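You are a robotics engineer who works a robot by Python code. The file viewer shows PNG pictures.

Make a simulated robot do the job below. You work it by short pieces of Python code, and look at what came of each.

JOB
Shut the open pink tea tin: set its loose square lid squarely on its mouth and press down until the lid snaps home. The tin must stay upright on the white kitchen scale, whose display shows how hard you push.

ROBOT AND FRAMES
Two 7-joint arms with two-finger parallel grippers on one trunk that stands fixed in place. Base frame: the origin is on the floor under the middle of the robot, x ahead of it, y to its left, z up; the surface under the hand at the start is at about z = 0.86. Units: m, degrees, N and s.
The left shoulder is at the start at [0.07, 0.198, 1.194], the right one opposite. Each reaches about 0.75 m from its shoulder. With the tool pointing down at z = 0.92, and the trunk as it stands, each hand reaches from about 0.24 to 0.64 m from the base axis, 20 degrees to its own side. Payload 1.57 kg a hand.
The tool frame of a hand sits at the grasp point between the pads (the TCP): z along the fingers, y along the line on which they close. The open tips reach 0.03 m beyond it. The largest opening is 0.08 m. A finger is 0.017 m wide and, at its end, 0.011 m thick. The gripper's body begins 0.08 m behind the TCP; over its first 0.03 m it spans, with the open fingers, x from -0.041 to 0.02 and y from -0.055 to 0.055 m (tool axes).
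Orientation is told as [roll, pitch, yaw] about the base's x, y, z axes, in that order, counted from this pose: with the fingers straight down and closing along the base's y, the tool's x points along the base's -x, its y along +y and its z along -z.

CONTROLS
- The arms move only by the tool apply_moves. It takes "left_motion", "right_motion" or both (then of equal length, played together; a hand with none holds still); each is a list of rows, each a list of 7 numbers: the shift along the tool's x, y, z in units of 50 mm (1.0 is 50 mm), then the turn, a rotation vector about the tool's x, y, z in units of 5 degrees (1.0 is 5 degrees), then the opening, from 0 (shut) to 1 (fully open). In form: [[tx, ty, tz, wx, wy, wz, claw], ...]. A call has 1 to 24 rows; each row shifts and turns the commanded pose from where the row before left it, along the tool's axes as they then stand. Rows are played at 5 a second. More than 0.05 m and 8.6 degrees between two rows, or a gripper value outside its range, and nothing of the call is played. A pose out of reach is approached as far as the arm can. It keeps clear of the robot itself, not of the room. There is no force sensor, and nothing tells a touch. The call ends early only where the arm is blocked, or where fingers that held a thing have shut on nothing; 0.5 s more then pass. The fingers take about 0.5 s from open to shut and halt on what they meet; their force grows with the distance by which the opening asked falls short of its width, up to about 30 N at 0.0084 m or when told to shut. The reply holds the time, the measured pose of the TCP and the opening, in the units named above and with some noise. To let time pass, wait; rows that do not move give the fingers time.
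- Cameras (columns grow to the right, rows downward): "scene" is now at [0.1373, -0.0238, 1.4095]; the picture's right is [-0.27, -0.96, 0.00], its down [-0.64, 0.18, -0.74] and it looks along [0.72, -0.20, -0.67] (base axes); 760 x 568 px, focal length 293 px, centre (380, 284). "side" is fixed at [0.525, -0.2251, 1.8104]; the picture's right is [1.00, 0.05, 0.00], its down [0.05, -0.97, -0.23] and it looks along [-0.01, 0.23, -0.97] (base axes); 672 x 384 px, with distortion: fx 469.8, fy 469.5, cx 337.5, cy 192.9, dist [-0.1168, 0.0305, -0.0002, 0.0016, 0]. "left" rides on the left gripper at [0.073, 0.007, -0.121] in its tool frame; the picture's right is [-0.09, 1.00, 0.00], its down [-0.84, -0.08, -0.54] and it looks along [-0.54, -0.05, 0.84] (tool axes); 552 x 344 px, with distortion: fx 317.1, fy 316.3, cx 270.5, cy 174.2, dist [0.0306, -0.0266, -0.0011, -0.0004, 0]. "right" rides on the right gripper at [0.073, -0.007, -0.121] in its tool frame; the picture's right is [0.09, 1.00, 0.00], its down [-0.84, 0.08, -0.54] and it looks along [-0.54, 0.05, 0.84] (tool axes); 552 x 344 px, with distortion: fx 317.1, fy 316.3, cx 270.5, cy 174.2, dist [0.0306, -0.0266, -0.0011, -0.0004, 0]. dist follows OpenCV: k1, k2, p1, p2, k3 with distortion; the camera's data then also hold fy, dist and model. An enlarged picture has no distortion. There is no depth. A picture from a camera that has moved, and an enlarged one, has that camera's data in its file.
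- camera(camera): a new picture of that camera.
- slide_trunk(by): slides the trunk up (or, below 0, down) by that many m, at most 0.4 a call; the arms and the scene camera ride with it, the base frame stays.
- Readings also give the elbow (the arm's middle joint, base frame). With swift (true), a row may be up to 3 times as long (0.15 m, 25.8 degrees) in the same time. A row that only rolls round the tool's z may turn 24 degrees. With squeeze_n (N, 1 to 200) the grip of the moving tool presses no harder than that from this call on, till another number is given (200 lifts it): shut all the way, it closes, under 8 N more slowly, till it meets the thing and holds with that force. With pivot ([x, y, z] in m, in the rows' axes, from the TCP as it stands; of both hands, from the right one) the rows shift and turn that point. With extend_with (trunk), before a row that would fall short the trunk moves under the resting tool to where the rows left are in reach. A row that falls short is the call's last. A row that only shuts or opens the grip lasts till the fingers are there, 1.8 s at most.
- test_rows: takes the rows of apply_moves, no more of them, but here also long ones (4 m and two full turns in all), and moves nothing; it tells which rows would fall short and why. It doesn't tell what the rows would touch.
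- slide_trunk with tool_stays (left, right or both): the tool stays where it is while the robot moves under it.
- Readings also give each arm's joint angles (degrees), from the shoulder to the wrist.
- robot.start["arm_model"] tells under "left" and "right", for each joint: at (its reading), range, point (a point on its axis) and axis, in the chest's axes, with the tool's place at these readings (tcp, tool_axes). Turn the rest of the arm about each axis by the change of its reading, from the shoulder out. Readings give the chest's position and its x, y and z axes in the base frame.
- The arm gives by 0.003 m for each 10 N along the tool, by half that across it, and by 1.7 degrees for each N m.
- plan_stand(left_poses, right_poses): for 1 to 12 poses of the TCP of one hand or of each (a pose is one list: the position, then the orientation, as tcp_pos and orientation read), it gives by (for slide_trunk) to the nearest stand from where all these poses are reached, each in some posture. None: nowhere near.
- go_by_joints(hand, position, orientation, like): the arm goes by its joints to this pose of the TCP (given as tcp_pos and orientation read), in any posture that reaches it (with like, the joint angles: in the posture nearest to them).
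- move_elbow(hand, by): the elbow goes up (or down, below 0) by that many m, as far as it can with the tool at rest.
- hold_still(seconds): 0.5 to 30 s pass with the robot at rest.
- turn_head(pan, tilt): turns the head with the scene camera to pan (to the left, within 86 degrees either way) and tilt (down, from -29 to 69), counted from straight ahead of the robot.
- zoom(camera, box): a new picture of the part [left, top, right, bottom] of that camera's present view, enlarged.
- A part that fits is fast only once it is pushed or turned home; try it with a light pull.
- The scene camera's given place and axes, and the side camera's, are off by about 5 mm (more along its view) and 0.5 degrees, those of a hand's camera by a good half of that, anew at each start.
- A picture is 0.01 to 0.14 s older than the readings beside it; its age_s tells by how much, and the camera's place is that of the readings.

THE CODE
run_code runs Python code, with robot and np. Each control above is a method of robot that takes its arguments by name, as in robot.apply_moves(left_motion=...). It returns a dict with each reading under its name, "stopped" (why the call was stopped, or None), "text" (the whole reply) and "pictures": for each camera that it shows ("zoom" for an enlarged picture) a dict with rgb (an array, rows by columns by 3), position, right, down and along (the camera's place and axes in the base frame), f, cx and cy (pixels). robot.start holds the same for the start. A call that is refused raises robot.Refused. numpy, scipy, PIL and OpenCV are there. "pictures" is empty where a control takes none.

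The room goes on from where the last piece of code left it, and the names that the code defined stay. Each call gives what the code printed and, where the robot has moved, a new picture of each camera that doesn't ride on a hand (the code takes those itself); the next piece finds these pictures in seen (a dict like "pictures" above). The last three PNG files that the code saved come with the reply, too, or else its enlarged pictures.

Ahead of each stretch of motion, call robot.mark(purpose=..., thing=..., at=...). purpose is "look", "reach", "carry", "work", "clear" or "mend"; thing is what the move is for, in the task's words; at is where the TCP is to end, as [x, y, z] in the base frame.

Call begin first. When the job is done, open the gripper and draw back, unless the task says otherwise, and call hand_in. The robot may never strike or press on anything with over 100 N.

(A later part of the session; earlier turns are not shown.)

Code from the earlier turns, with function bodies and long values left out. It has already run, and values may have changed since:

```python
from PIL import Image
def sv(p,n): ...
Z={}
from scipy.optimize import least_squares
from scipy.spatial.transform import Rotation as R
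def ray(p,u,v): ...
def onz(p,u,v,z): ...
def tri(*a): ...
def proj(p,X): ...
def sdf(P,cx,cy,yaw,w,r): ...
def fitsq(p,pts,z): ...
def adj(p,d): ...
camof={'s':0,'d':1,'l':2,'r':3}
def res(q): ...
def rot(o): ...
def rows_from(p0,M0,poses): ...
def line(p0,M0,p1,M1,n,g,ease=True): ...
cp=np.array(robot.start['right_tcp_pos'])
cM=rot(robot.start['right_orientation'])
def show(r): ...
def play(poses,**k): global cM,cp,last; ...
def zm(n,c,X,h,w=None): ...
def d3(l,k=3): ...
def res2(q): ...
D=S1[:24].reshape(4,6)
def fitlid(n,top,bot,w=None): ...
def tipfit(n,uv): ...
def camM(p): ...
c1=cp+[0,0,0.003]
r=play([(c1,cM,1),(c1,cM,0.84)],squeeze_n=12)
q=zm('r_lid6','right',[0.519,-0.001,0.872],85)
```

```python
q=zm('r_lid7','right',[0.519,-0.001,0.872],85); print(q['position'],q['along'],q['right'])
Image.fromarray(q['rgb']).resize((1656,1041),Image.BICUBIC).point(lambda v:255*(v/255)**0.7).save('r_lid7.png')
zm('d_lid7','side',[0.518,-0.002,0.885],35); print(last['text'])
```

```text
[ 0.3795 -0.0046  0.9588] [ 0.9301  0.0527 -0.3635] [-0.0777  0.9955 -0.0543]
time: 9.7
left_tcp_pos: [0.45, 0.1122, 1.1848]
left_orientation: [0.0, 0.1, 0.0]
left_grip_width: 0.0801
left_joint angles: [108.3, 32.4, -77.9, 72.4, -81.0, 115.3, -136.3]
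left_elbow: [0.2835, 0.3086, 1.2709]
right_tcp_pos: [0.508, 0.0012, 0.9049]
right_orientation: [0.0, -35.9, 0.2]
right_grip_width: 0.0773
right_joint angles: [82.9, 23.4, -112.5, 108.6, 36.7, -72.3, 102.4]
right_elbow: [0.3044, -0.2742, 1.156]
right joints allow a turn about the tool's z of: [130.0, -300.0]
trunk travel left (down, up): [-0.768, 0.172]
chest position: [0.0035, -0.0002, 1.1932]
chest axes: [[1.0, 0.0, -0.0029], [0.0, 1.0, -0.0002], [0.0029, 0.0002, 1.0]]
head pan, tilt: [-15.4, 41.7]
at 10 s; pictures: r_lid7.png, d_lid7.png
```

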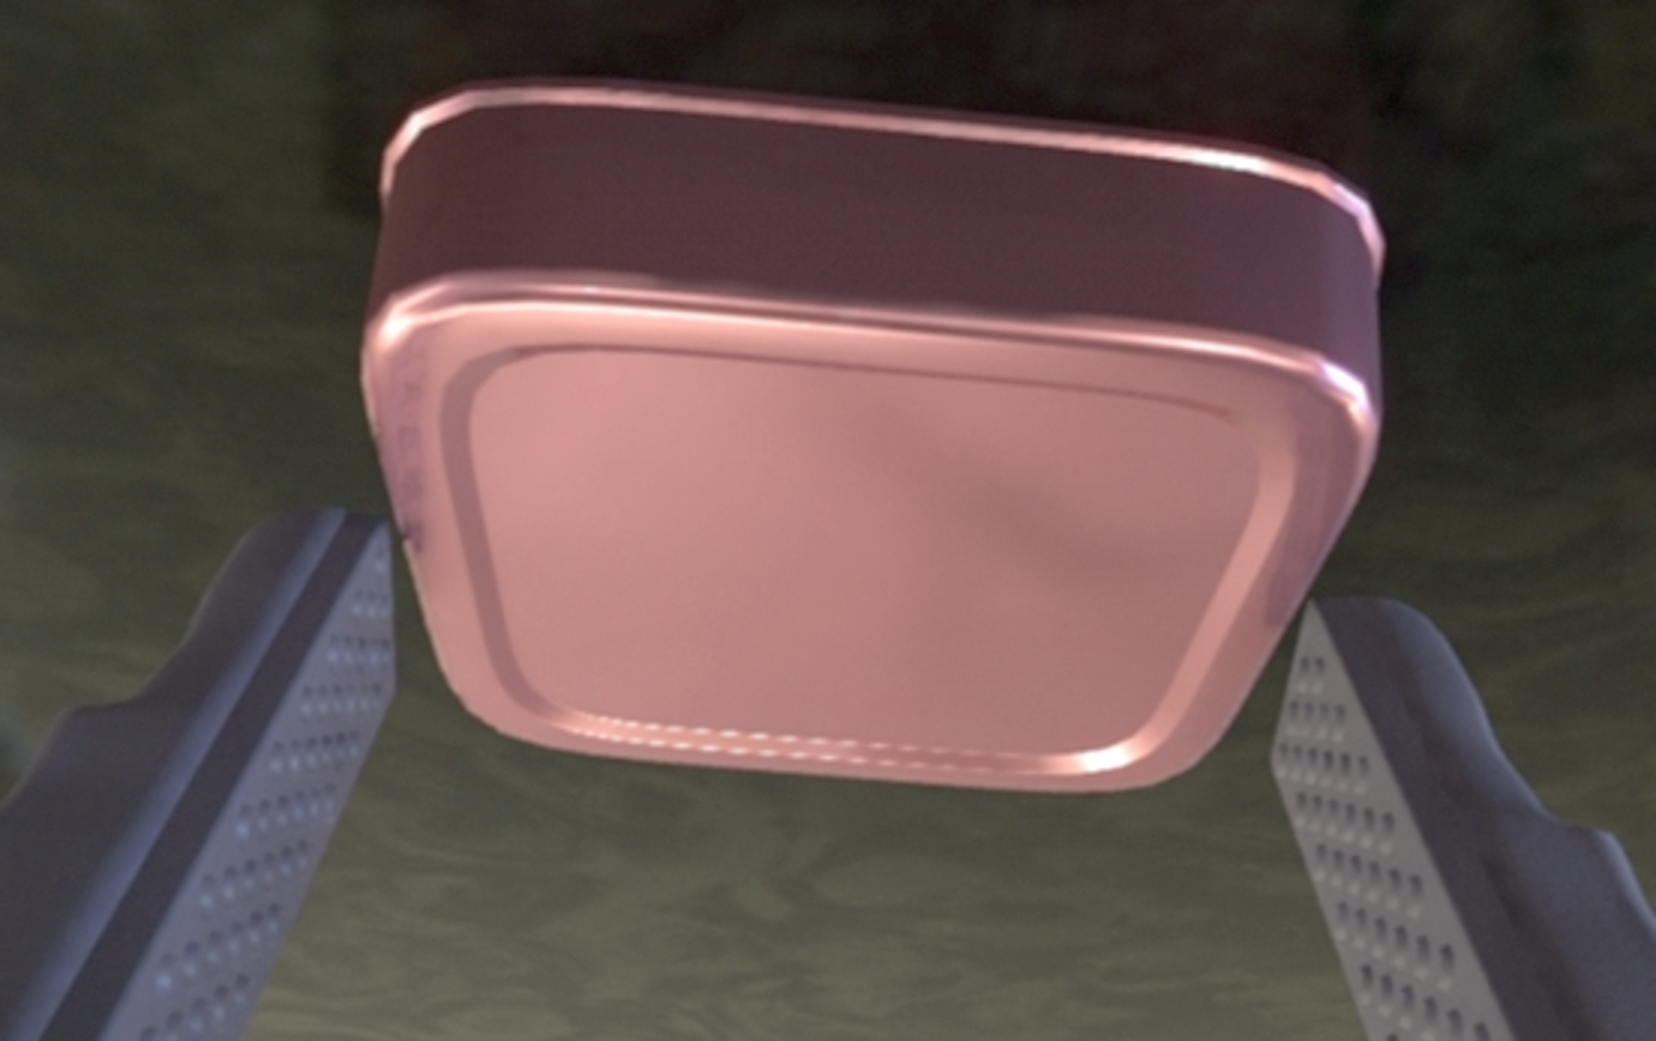

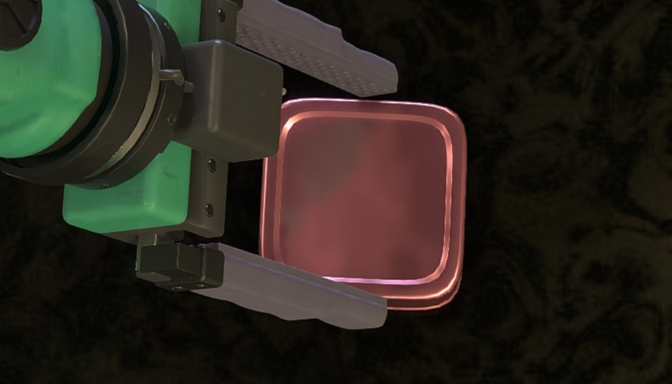

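```python
G=0.84
robot.mark(purpose='carry',thing='square lid',at=[0.687,-0.2,1.03])
r=play(line(cp,cM,cp+[0,0,0.012],cM,4,G))
q=zm('r_lid8','right',[0.519,-0.001,0.884],85); print(q['position'],q['along'],q['right'])
Image.fromarray(q['rgb']).resize((1656,1041),Image.BICUBIC).point(lambda v:255*(v/255)**0.7).save('r_lid8.png')
zm('d_lid8','side',[0.518,-0.002,0.885],35);
```

```text
{'stopped': None, 'time': 10.7, 'right_tcp_pos': [0.5068, 0.0012, 0.915], 'right_orientation': [0.2, -35.9, 0.2], 'right_grip_width': 0.0772, 'right_joint angles': [83.9, 23.9, -111.3, 109.8, 38.1, -73.2, 101.7], 'chest position': [0.0036, 0.0, 1.1933]}
[ 0.3778 -0.005   0.9702] [ 0.9288  0.0551 -0.3664] [-0.0795  0.9955 -0.0518]
at 11 s; pictures: scene, side, r_lid8.png, d_lid8.png
```

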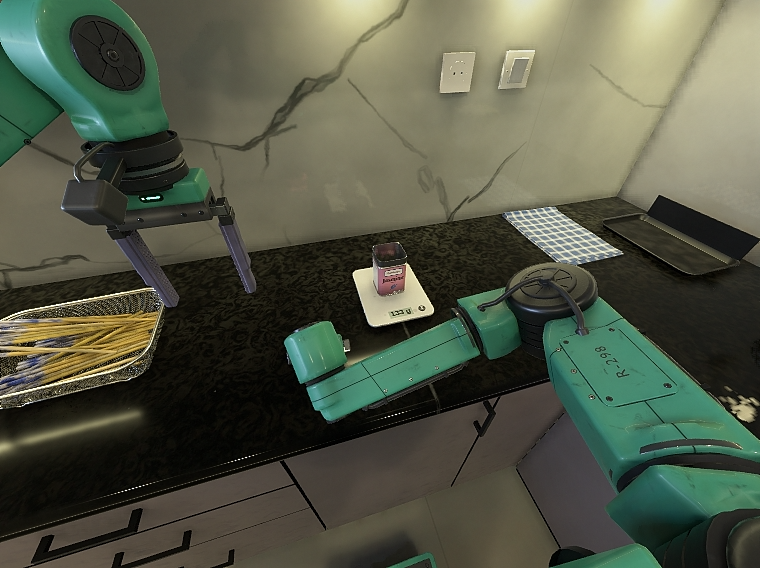

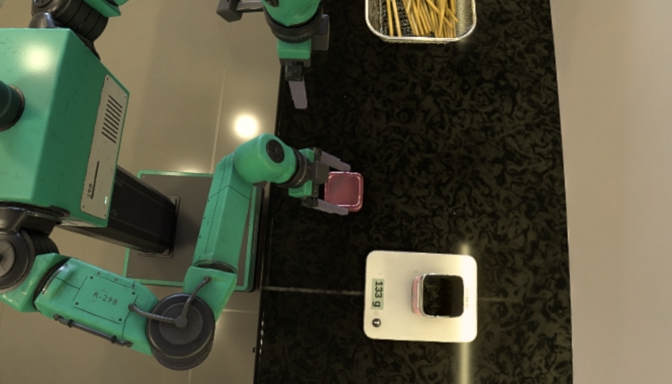

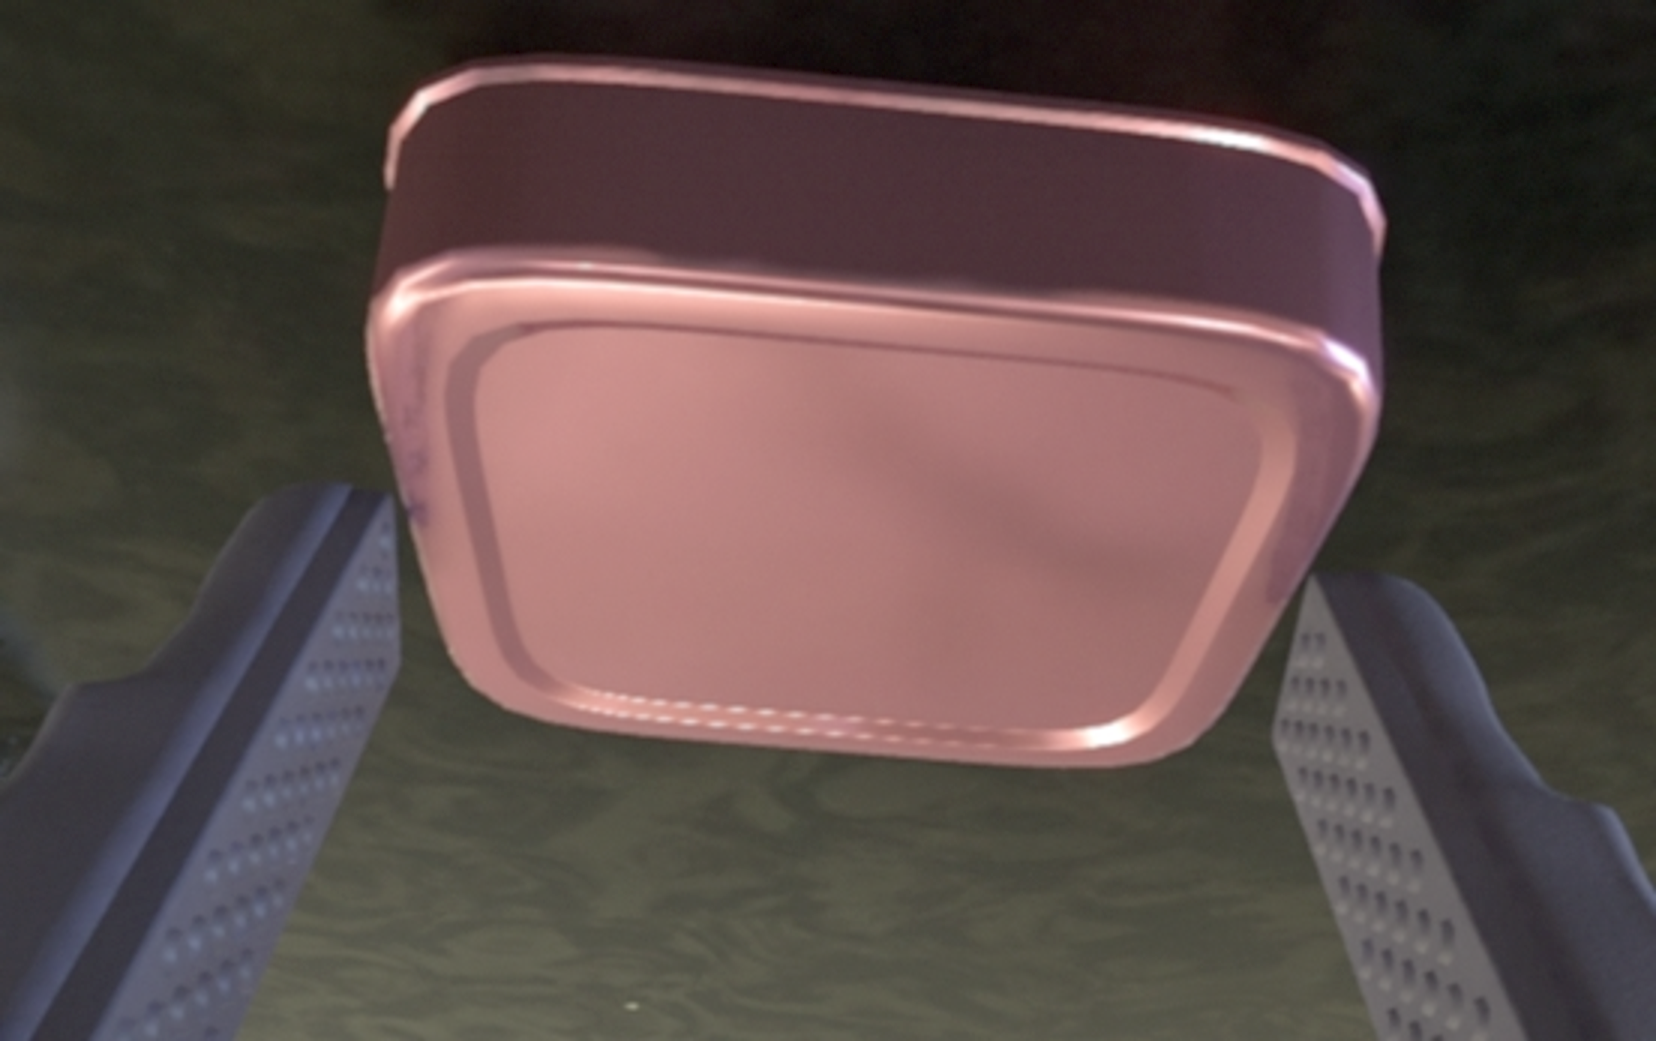

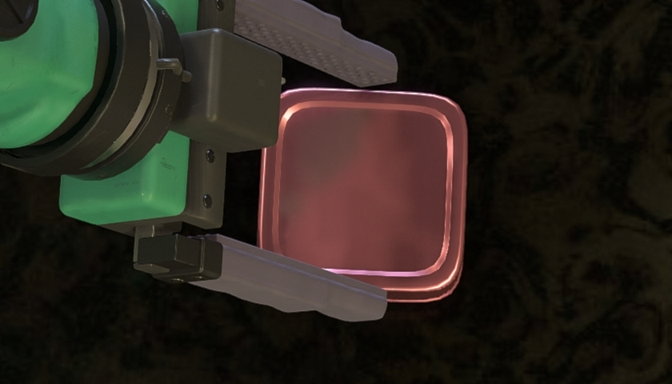

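```python
print(cp)
B=[cp.copy(),np.array([0.52,-0.07,1.03]),np.array([0.64,-0.20,1.10]),np.array([0.687,-0.2006,1.047])]
M1=rot([0,-36,0.1]); n=18; poses=[]
rv=R.from_matrix(cM.T@M1).as_rotvec()
for i in range(1,n+1):
    t=i/n;t=t*t*(3-2*t)
    P=(1-t)**3*B[0]+3*t*(1-t)**2*B[1]+3*t*t*(1-t)*B[2]+t**3*B[3]
    poses.append((P,cM@R.from_rotvec(rv*t).as_matrix(),G))
cl=[max(abs(P[0]+0.013-0.699)-0.08,abs(P[1]+0.2)-0.09,P[2]-0.0432-0.992) for P,_,_ in poses]; print(np.round(cl,3))
t=robot.test_rows(right_motion=rows_from(cp,cM,poses))['text']; print(t)
if 'every row' in t and min(cl)>0.01:
    r=play(poses)
    q=zm('r_t1','right',[0.699,-0.2006,1.0],110); print(q['position'],q['along'],q['right'])
    Image.fromarray(q['rgb']).resize((1656,1041),Image.BICUBIC).point(lambda v:255*(v/255)**0.7).save('r_t1.png')
    zm('d_t1','side',[0.707,-0.203,1.0],35); zm('l_t1','left',[0.699,-0.2006,1.0],45);
```

```text
[0.5084 0.0004 0.9145]
[0.109 0.103 0.094 0.088 0.081 0.07  0.056 0.04  0.022 0.02  0.027 0.03  0.029 0.026 0.022 0.017 0.013 0.012]
every row is in reach
{'stopped': 'stopped in row 8 (right hand): the held thing left the tool; the commanded pose is now the measured one', 'time': 12.5, 'right_tcp_pos': [0.5485, -0.0849, 1.0144], 'right_orientation': [0.3, -36.3, 0.2], 'right_grip_width': 0.0694, 'right_joint angles': [95.5, 41.3, -103.9, 116.5, 52.3, -71.7, 84.0], 'chest position': [0.0031, -0.0004, 1.1932]}
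[ 0.4198 -0.09    1.0704] [ 0.9312  0.0582 -0.3599] [-0.0816  0.9954 -0.0502]
at 13 s; pictures: scene, side, r_t1.png, d_t1.png, l_t1.png
```

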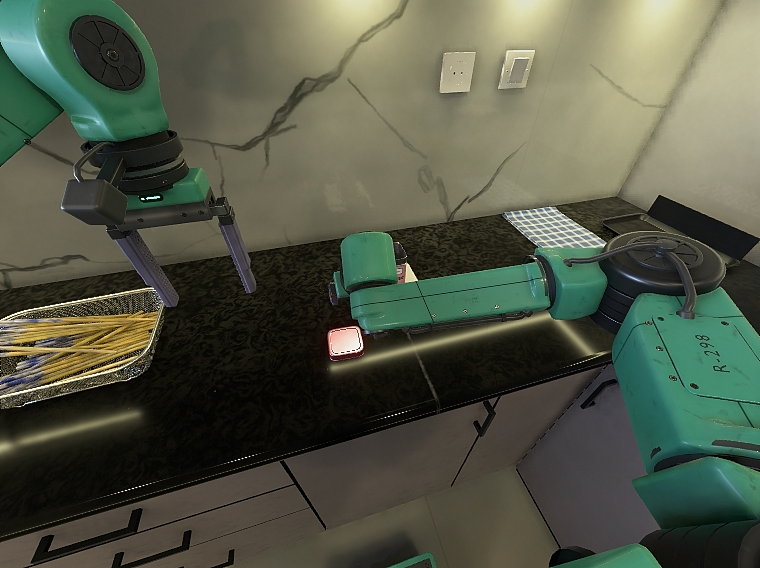

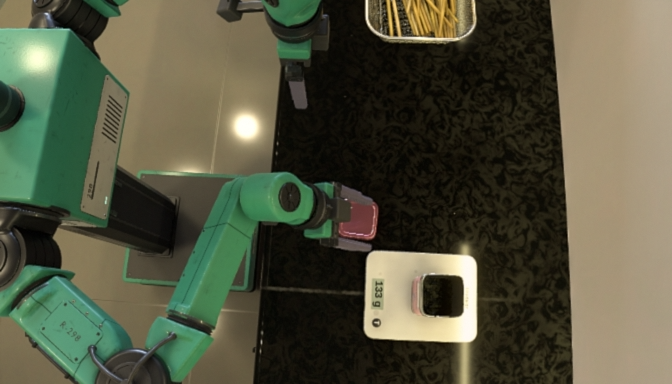

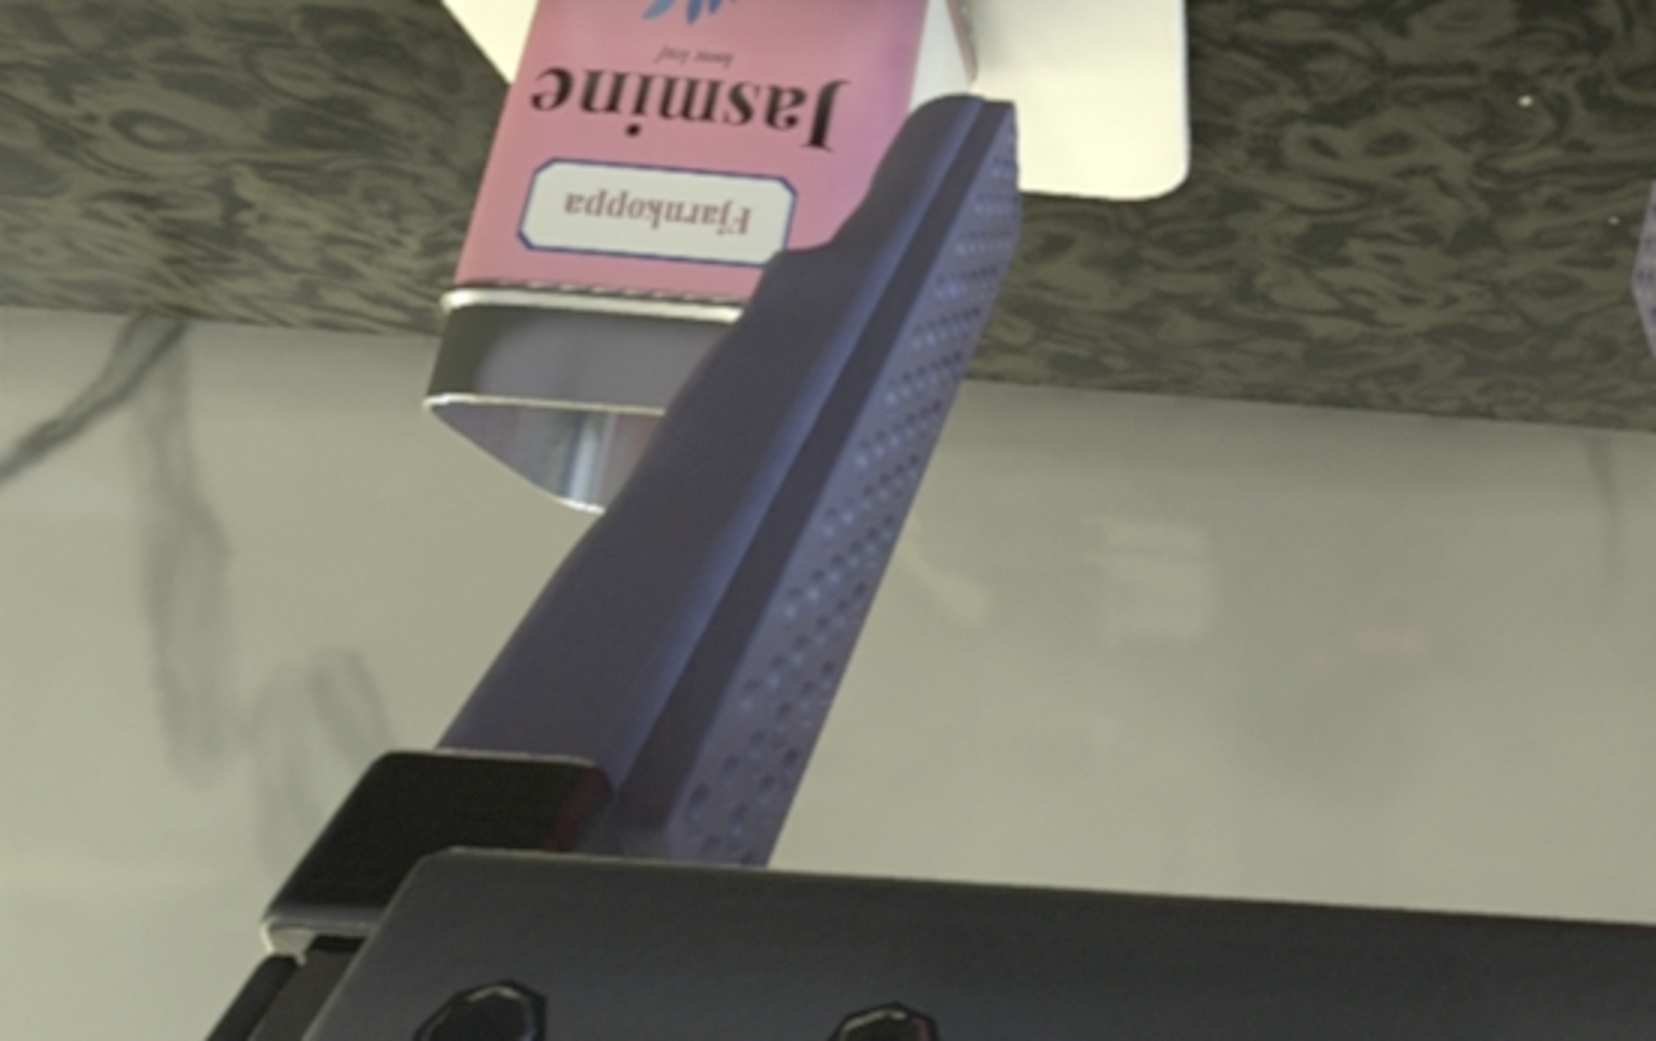

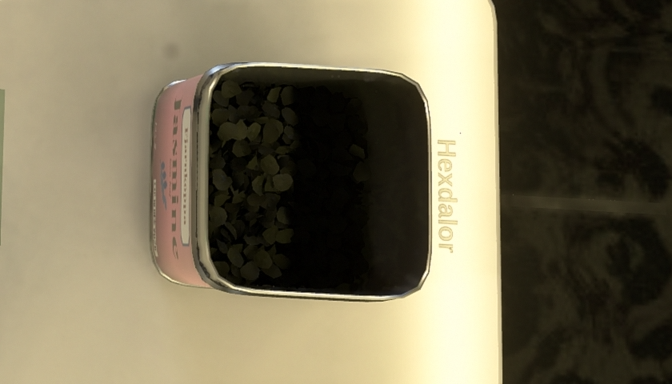

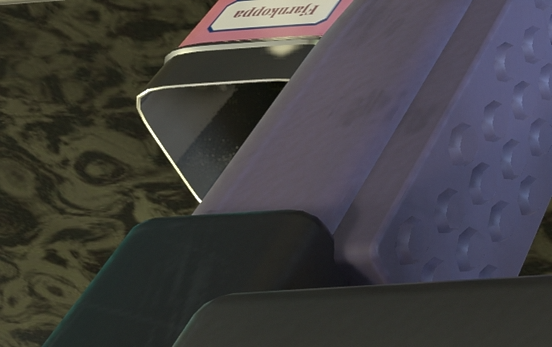

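```python
cp=np.array(last['right_tcp_pos']); cM=rot(last['right_orientation'])
X=[0.555,-0.055,0.875]
zm('s_m','scene',X,35); zm('l_m','left',X,45); zm('d_m','side',X,35);
```

```text
at 13 s; pictures: s_m.png, l_m.png, d_m.png
```

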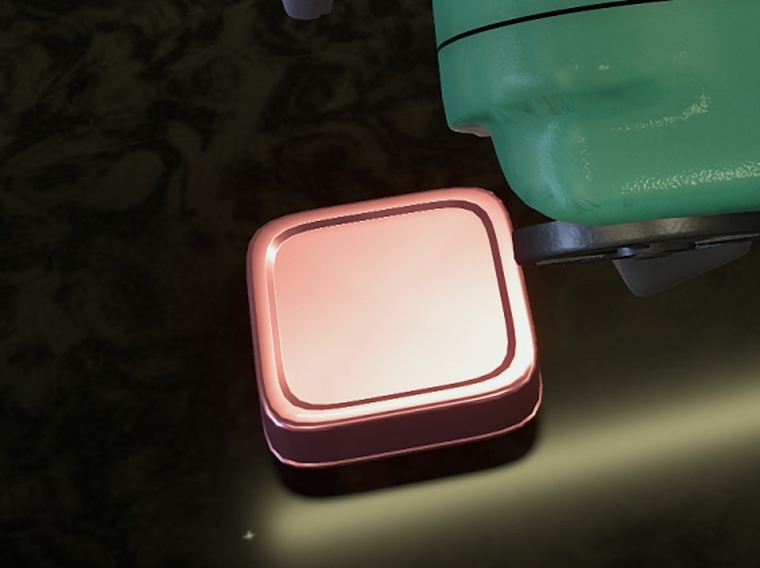

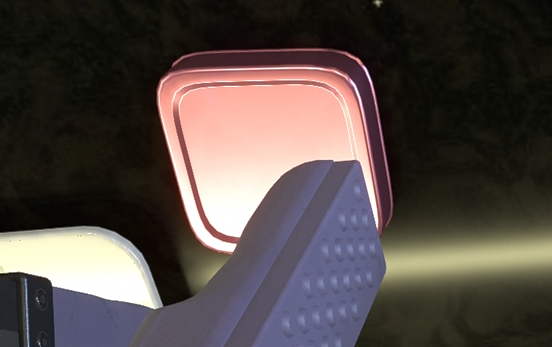

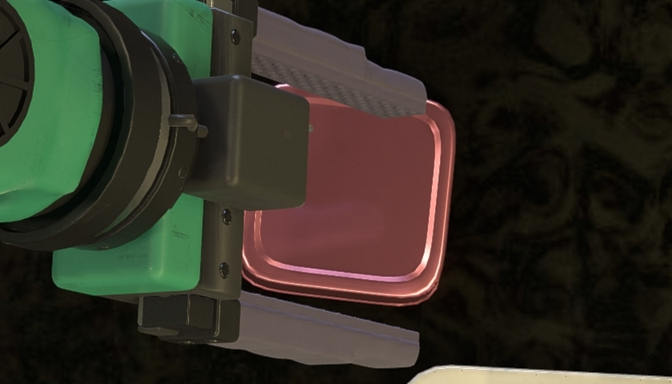

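```python
def fitl(views,x0,free=False):
    def f(q):
        o=[]
        for n,top,bot in views:
            p=adj(Z[n],D[camof[n[0]]]); w=q[3] if free else 0.0748
            if top: o.append(sdf(np.array([onz(p,u,v,0.8781) for u,v in top]),q[0],q[1],q[2],w,0.0126))
            if bot: o.append(sdf(np.array([onz(p,u,v,0.8608) for u,v in bot]),q[0],q[1],q[2],w,0.0126))
        return np.concatenate(o)*1000
    s=least_squares(f,list(x0)+[0.0748],x_scale=[.001,.001,1,.001]); return s.x,np.std(s.fun).round(2)
V=[('s_m',[(247,258),(270,222),(370,199),(465,187),(500,198),(525,285),(537,350),(525,380),(490,397),(400,413),(310,426),(272,415),(255,330)],[(275,455),(305,467),(400,452),(500,433),(533,416)]),
('l_m',[(158,92),(175,72),(250,67),(320,67),(350,80),(175,170),(195,235),(220,251)],[(185,55),(260,50),(335,49),(362,65),(380,140),(393,205)]),
('d_m',[(440,102),(455,130),(449,200),(441,270),(425,294),(400,297),(330,290),(275,285),(246,265)],[(275,293),(330,299),(400,306),(428,300)])]
for v in V: print(fitl([v],[0.555,-0.055,0],True))
print(fitl(V,[0.555,-0.055,0]))
p=adj(Z['d_tin'],D[1]); print([onz(p,u,v,0.882) for u,v in [(157,85),(195,49),(470,64),(150,290)]])
```

```text
(array([ 0.5515, -0.0532, -3.8394,  0.0746]), np.float64(0.46))
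(array([ 0.552 , -0.0533, -3.5009,  0.0745]), np.float64(0.42))
(array([ 0.5514, -0.0533, -2.8705,  0.0747]), np.float64(0.55))
(array([ 0.5517, -0.0533, -3.5068,  0.0748]), np.float64(0.53))
[array([ 0.5708, -0.1396,  0.882 ]), array([ 0.5941, -0.1156,  0.882 ]), array([ 0.7684, -0.1161,  0.882 ]), array([ 0.5713, -0.2644,  0.882 ])]
at 13 s; pictures: none, as the robot has not moved
```

```python
M2=rot([0,-36,-3.4]); tgt=np.array([0.5195,-0.0505,0.911])
robot.mark(purpose='mend',thing='square lid',at=[0.5195,-0.0505,0.893])
def bez(B,M1,n,gs):
    rv=R.from_matrix(cM.T@M1).as_rotvec(); out=[]
    for i in range(1,n+1):
        t=i/n;t=t*t*(3-2*t)
        P=(1-t)**3*B[0]+3*t*(1-t)**2*B[1]+3*t*t*(1-t)*B[2]+t**3*B[3]
        out.append((P,cM@R.from_rotvec(rv*t).as_matrix(),gs[i-1] if hasattr(gs,'__len__') else gs))
    return out
def big(n): Image.fromarray(Z[n]['rgb']).resize((1656,1041),Image.BICUBIC).point(lambda v:255*(v/255)**0.7).save(n+'.png')
r=play(bez([cp,cp+[-0.015,0.02,-0.02],tgt+[0,0,0.04],tgt],M2,8,1))
q=zm('r_m1','right',[0.545,-0.053,0.875],90); print(q['position'],q['along'],q['right'],q['f'],q['cx'],q['cy']); big('r_m1')
zm('d_m1','side',[0.555,-0.055,0.875],35);
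```

```text
{'stopped': None, 'time': 14.8, 'right_tcp_pos': [0.5201, -0.0502, 0.912], 'right_orientation': [-0.3, -35.8, -3.3], 'right_grip_width': 0.08, 'right_joint angles': [83.8, 32.1, -111.7, 112.1, 36.8, -71.9, 100.4], 'chest position': [0.004, -0.0004, 1.1931]}
[ 0.391  -0.0473  0.9671] [ 0.9301 -0.0069 -0.3673] [-0.0151  0.9983 -0.057 ] 610.8 286.2 275.0
at 15 s; pictures: scene, side, r_m1.png, d_m1.png
```

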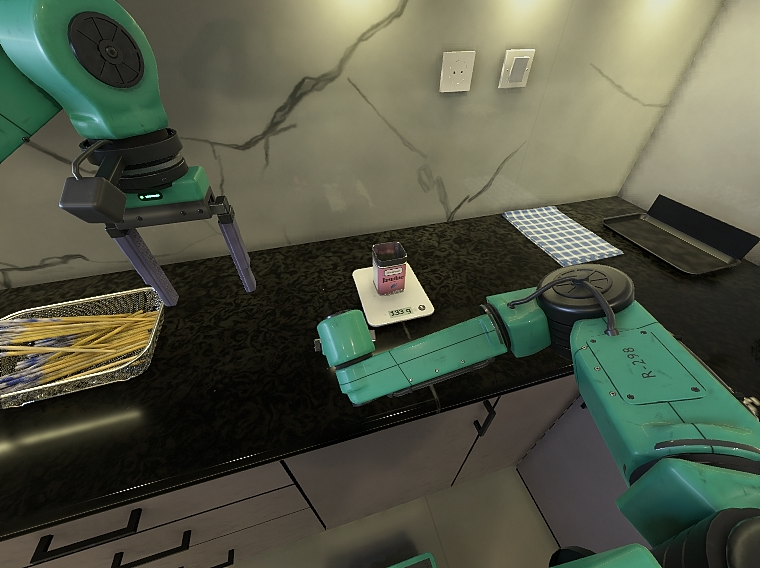

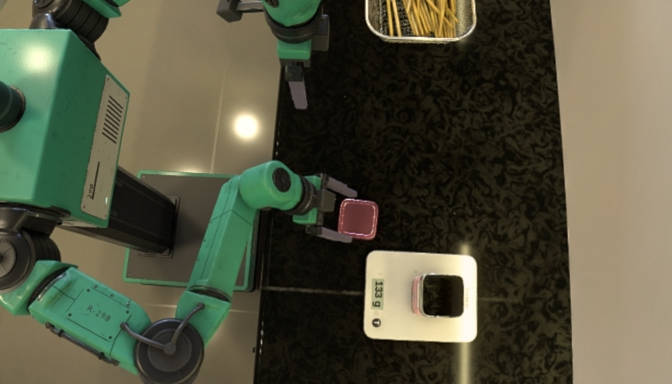

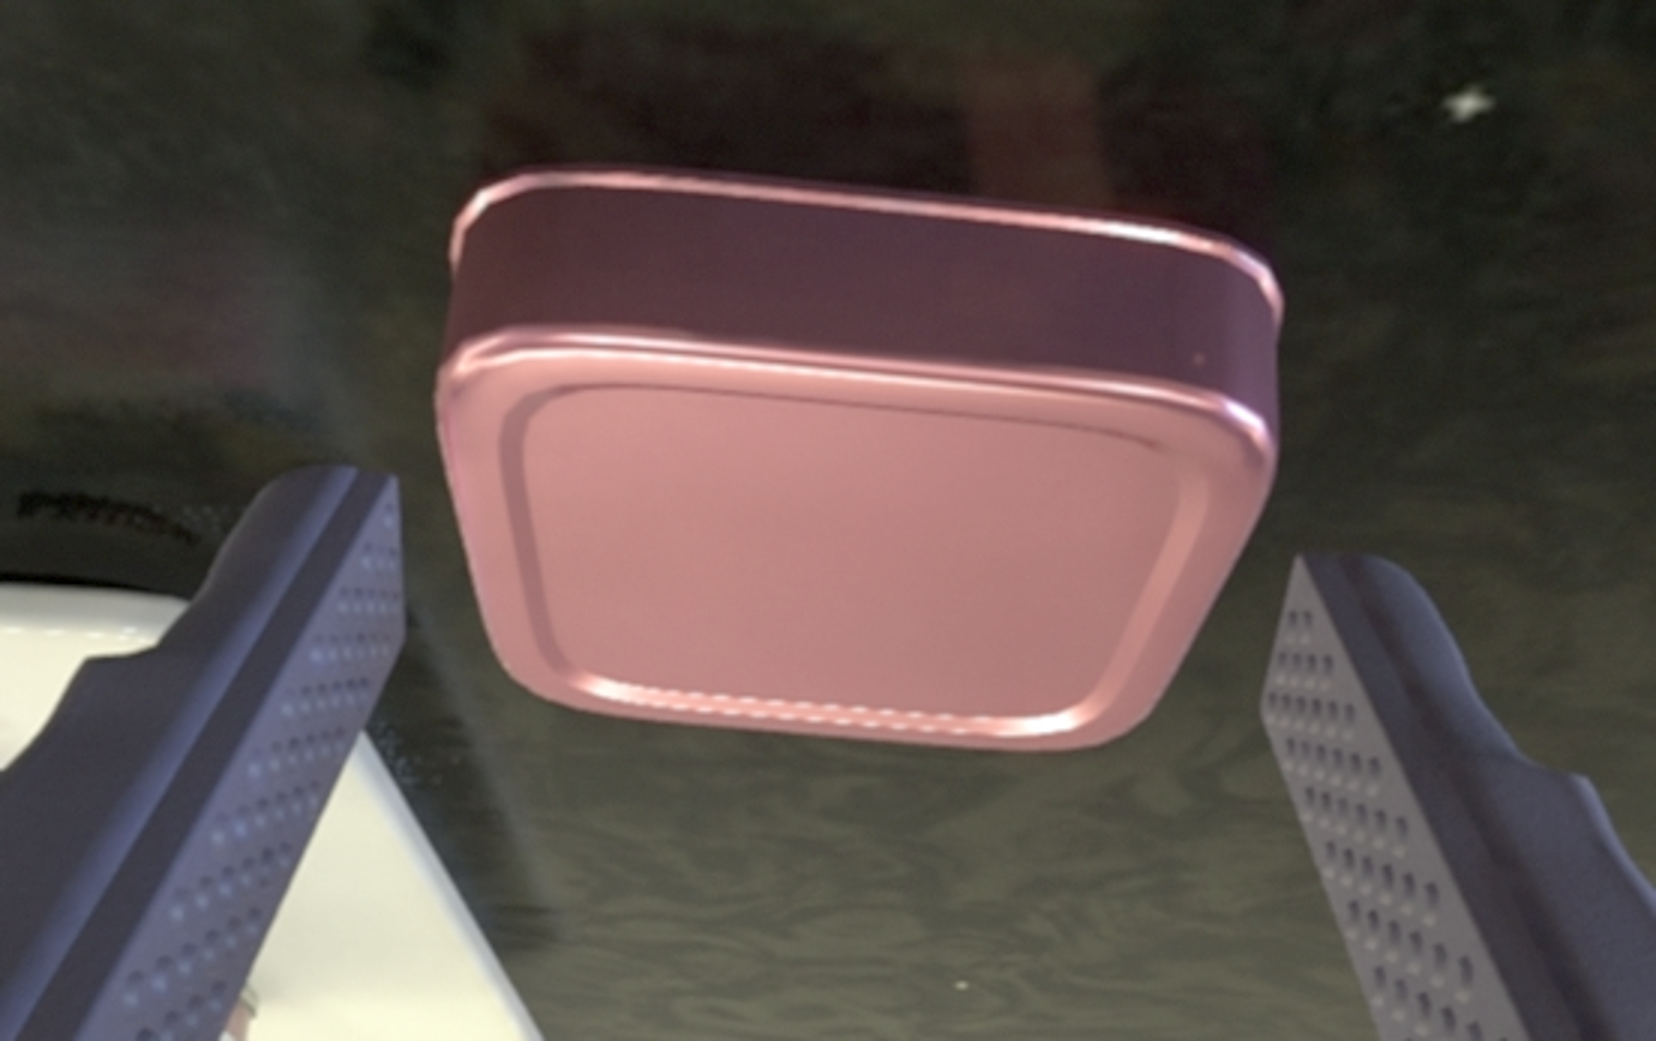

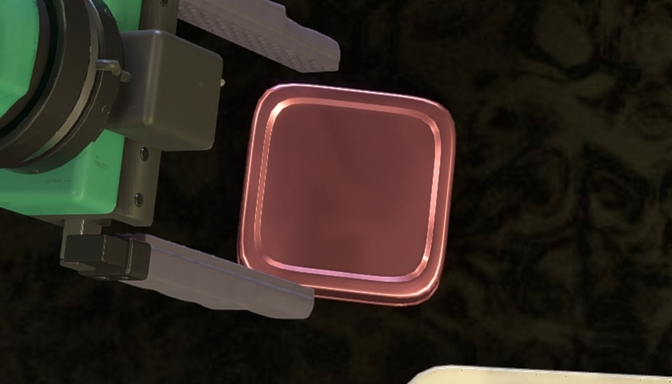

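```python
r=play(line(cp,cM,cp+[0,0,-0.012],cM,4,1))
if r['right_tcp_pos'][2]<0.9018 and r['chest position'][0]>0.003:
    r=play(line(cp,cM,cp+[0,0,-0.007],cM,2,1))
q=zm('r_m2','right',[0.545,-0.053,0.872],90); print(q['position'],q['along'],q['right'],q['f'],q['cx'],q['cy']); big('r_m2')
zm('d_m2','side',[0.555,-0.055,0.875],35);
```

```text
{'stopped': None, 'time': 16.0, 'right_tcp_pos': [0.5195, -0.0491, 0.8995], 'right_orientation': [-0.3, -35.8, -3.3], 'right_grip_width': 0.08, 'right_joint angles': [82.4, 31.5, -112.3, 110.8, 35.3, -71.1, 101.0], 'chest position': [0.0041, -0.0003, 1.1931]}
{'stopped': None, 'time': 16.9, 'right_tcp_pos': [0.5201, -0.0494, 0.8926], 'right_orientation': [-0.3, -35.8, -3.3], 'right_grip_width': 0.08, 'right_joint angles': [81.5, 31.2, -112.7, 109.9, 34.2, -70.5, 101.3], 'chest position': [0.0043, -0.0004, 1.1931]}
[ 0.3912 -0.047   0.9474] [ 0.9307 -0.0076 -0.3657] [-0.0145  0.9983 -0.0576] 609.0 290.9 225.0
at 17 s; pictures: scene, side, r_m2.png, d_m2.png
```

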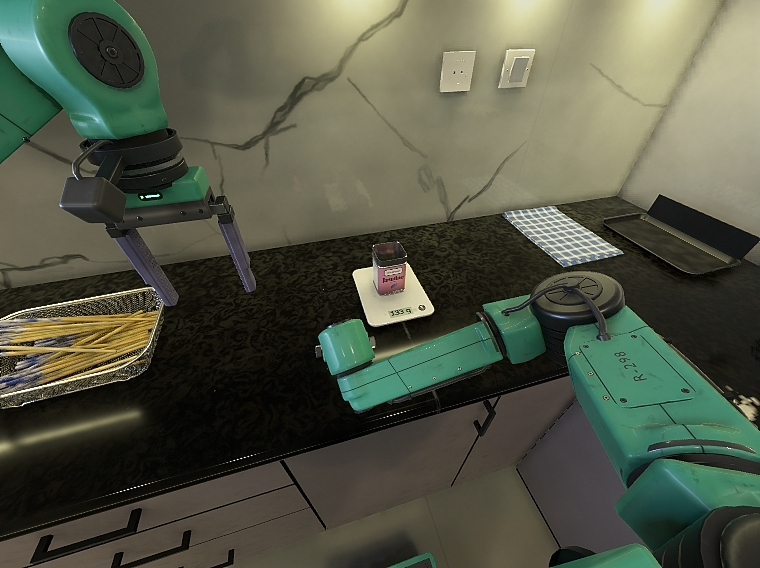

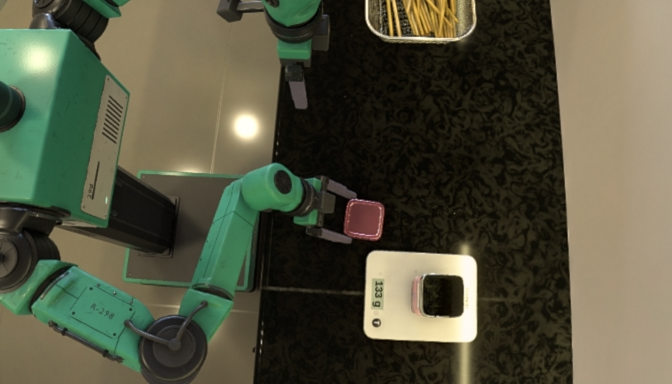

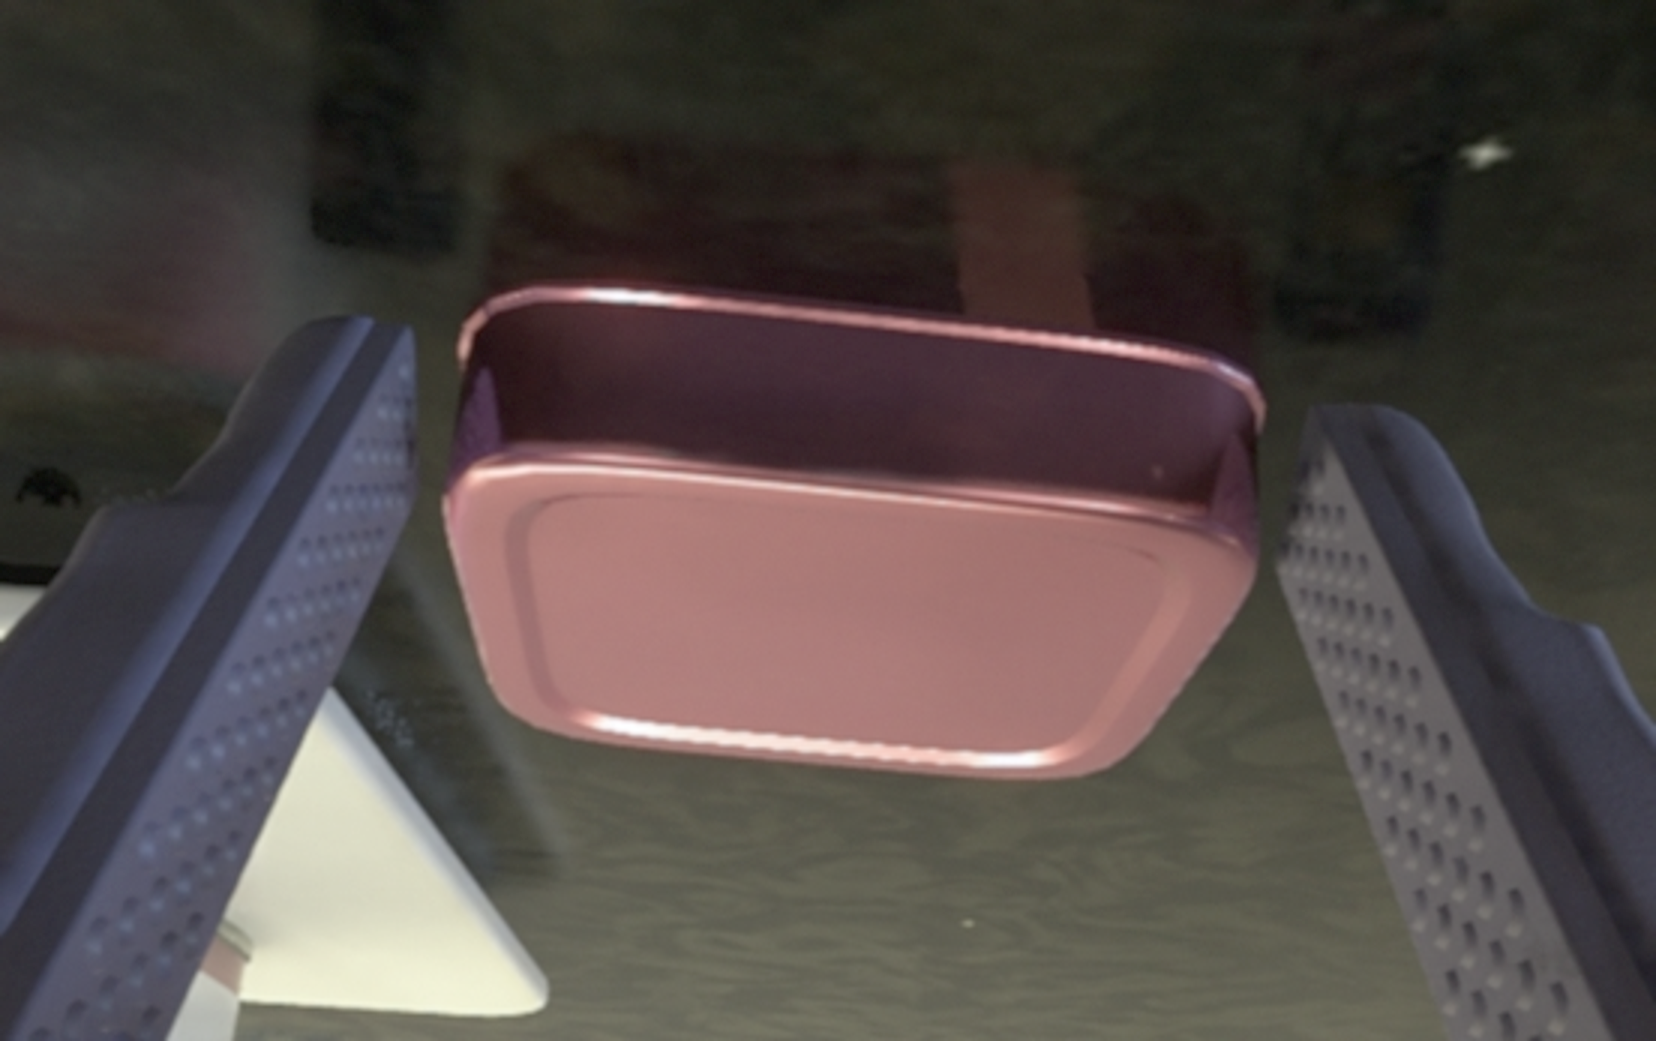

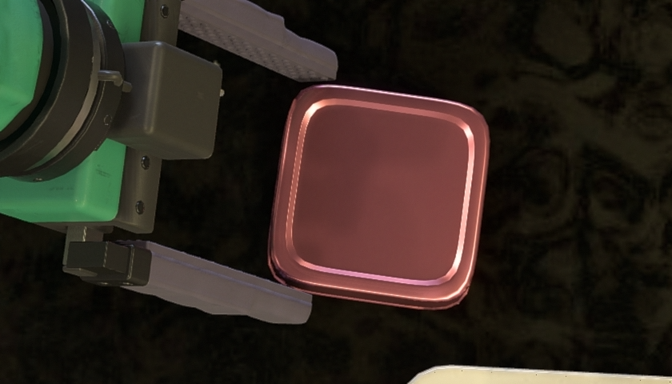

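```python
def fit6(views,x0):
    # q: centre of top (x,y,z), roll,pitch,yaw
    def f(q):
        M=R.from_euler('xyz',q[3:6],degrees=True).as_matrix(); o=[]
        for n,top,bot,wt in views:
            p=adj(Z[n],D[camof[n[0]]])
            for pts,dz in ((top,0),(bot,-0.0173)):
                if not pts: continue
                P=[]
                for u,v in pts:
                    a,d=ray(p,u,v); a=M.T@(a-q[:3]); d=M.T@d; P.append(a+d*(dz-a[2])/d[2])
                o.append(wt*sdf(np.array(P),0,0,0,0.0748,0.0126))
        return np.concatenate(o)*1000
    s=least_squares(f,x0,x_scale=[.001,.001,.001,1,1,1]); return s.x,np.std(s.fun).round(2)
v1=('r_m1',d3([(437,410),(455,495),(490,630),(520,682),(600,714),(820,736),(1040,751),(1110,740),(1160,700),(1220,582),(1268,480),(1235,402),(1160,379),(850,349),(560,326),(490,333)]),d3([(470,198),(530,170),(600,166),(860,190),(1130,220),(1220,238),(1268,272)]),1)
v2=('r_m2',d3([(445,520),(465,600),(490,690),(530,727),(600,745),(800,763),(1020,780),(1090,772),(1130,750),(1190,670),(1250,590),(1220,522),(1130,502),(850,476),(560,447),(490,454)]),d3([(480,305),(530,285),(600,283),(860,309),(1120,337),(1210,354),(1255,385)]),1)
print(fit6([v1],[0.552,-0.053,0.878,0,0,-3])); print(fit6([v2],[0.562,-0.053,0.878,0,0,-3]))
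print(tipfit('r_m1',d3([(396,476),(405,635),(1300,555),(1262,712)])))
print(tipfit('r_m2',d3([(409,327),(417,490),(1313,407),(1277,566)])))
zm('l_m2','left',[0.555,-0.053,0.872],45); big('l_m2'); zm('s_m2','scene',[0.56,-0.053,0.872],35);
```

```text
(array([ 0.5532, -0.0511,  0.876 ,  0.2031, -0.8282, -3.1421]), np.float64(0.38))
(array([ 0.5658, -0.052 ,  0.8756, -0.2572, -0.7499, -5.4609]), np.float64(0.39))
(array([ 0.5179, -0.0487,  0.912 ]), array([[ 0.5263, -0.0894,  0.8832],
       [ 0.5393, -0.0902,  0.8925],
       [ 0.5312, -0.0095,  0.883 ],
       [ 0.5442, -0.0103,  0.8923]]))
(array([ 0.5176, -0.0486,  0.8931]), array([[ 0.526 , -0.0893,  0.8644],
       [ 0.5389, -0.09  ,  0.8737],
       [ 0.5309, -0.0094,  0.8641],
       [ 0.5439, -0.0102,  0.8734]]))
at 17 s; pictures: l_m2.png, s_m2.png
```

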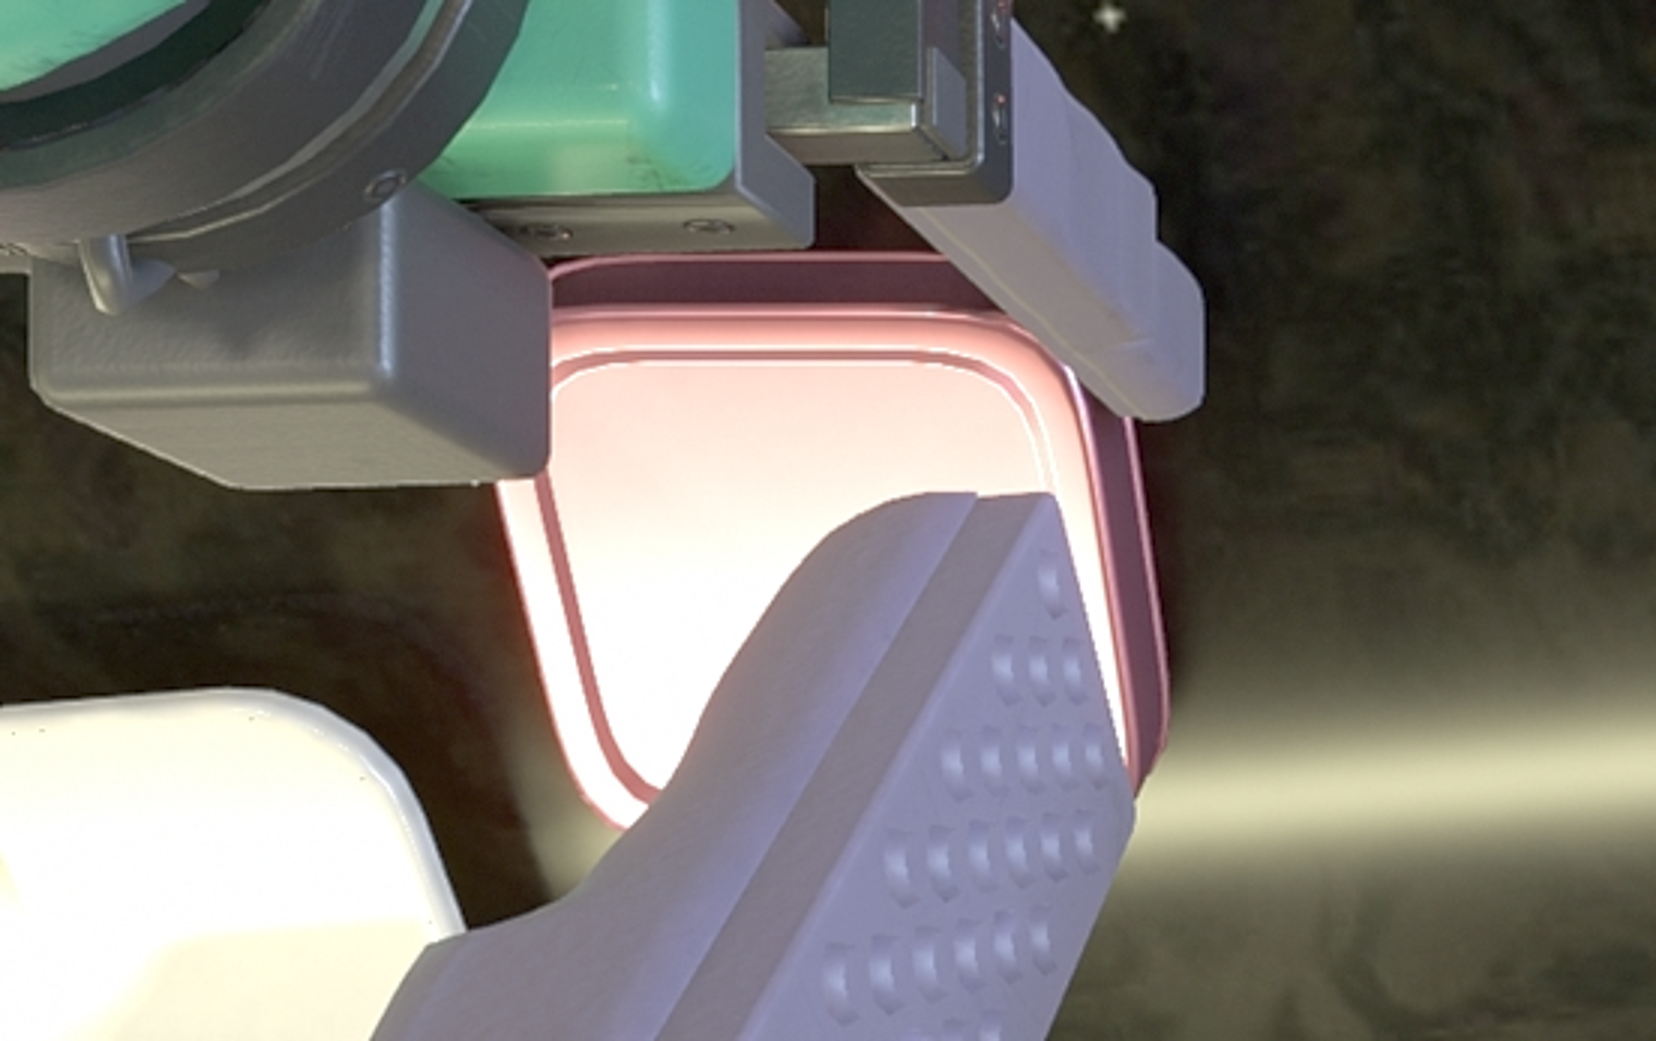

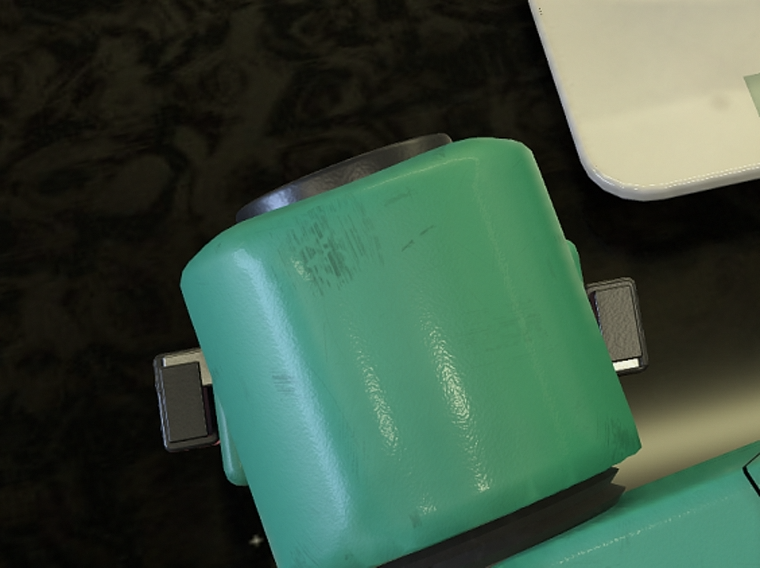

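```python
G=0.82
r=play([(cp,cM,G)],squeeze_n=8)
q=zm('r_m3','right',[0.545,-0.053,0.872],90); print(q['position'],q['along'],q['right'],q['f'],q['cx'],q['cy']); big('r_m3')
zm('d_m3','side',[0.555,-0.055,0.875],35);
```

```text
{'stopped': None, 'time': 17.8, 'right_tcp_pos': [0.5191, -0.0488, 0.892], 'right_orientation': [0.0, -35.8, -3.4], 'right_grip_width': 0.068, 'right_joint angles': [81.4, 31.5, -112.6, 110.1, 34.2, -70.3, 101.3], 'chest position': [0.0039, -0.0005, 1.1931]}
[ 0.3893 -0.0484  0.9494] [ 0.9307 -0.0072 -0.3658] [-0.0134  0.9985 -0.0537] 609.0 285.2 227.0
at 18 s; pictures: scene, side, r_m3.png, d_m3.png
```

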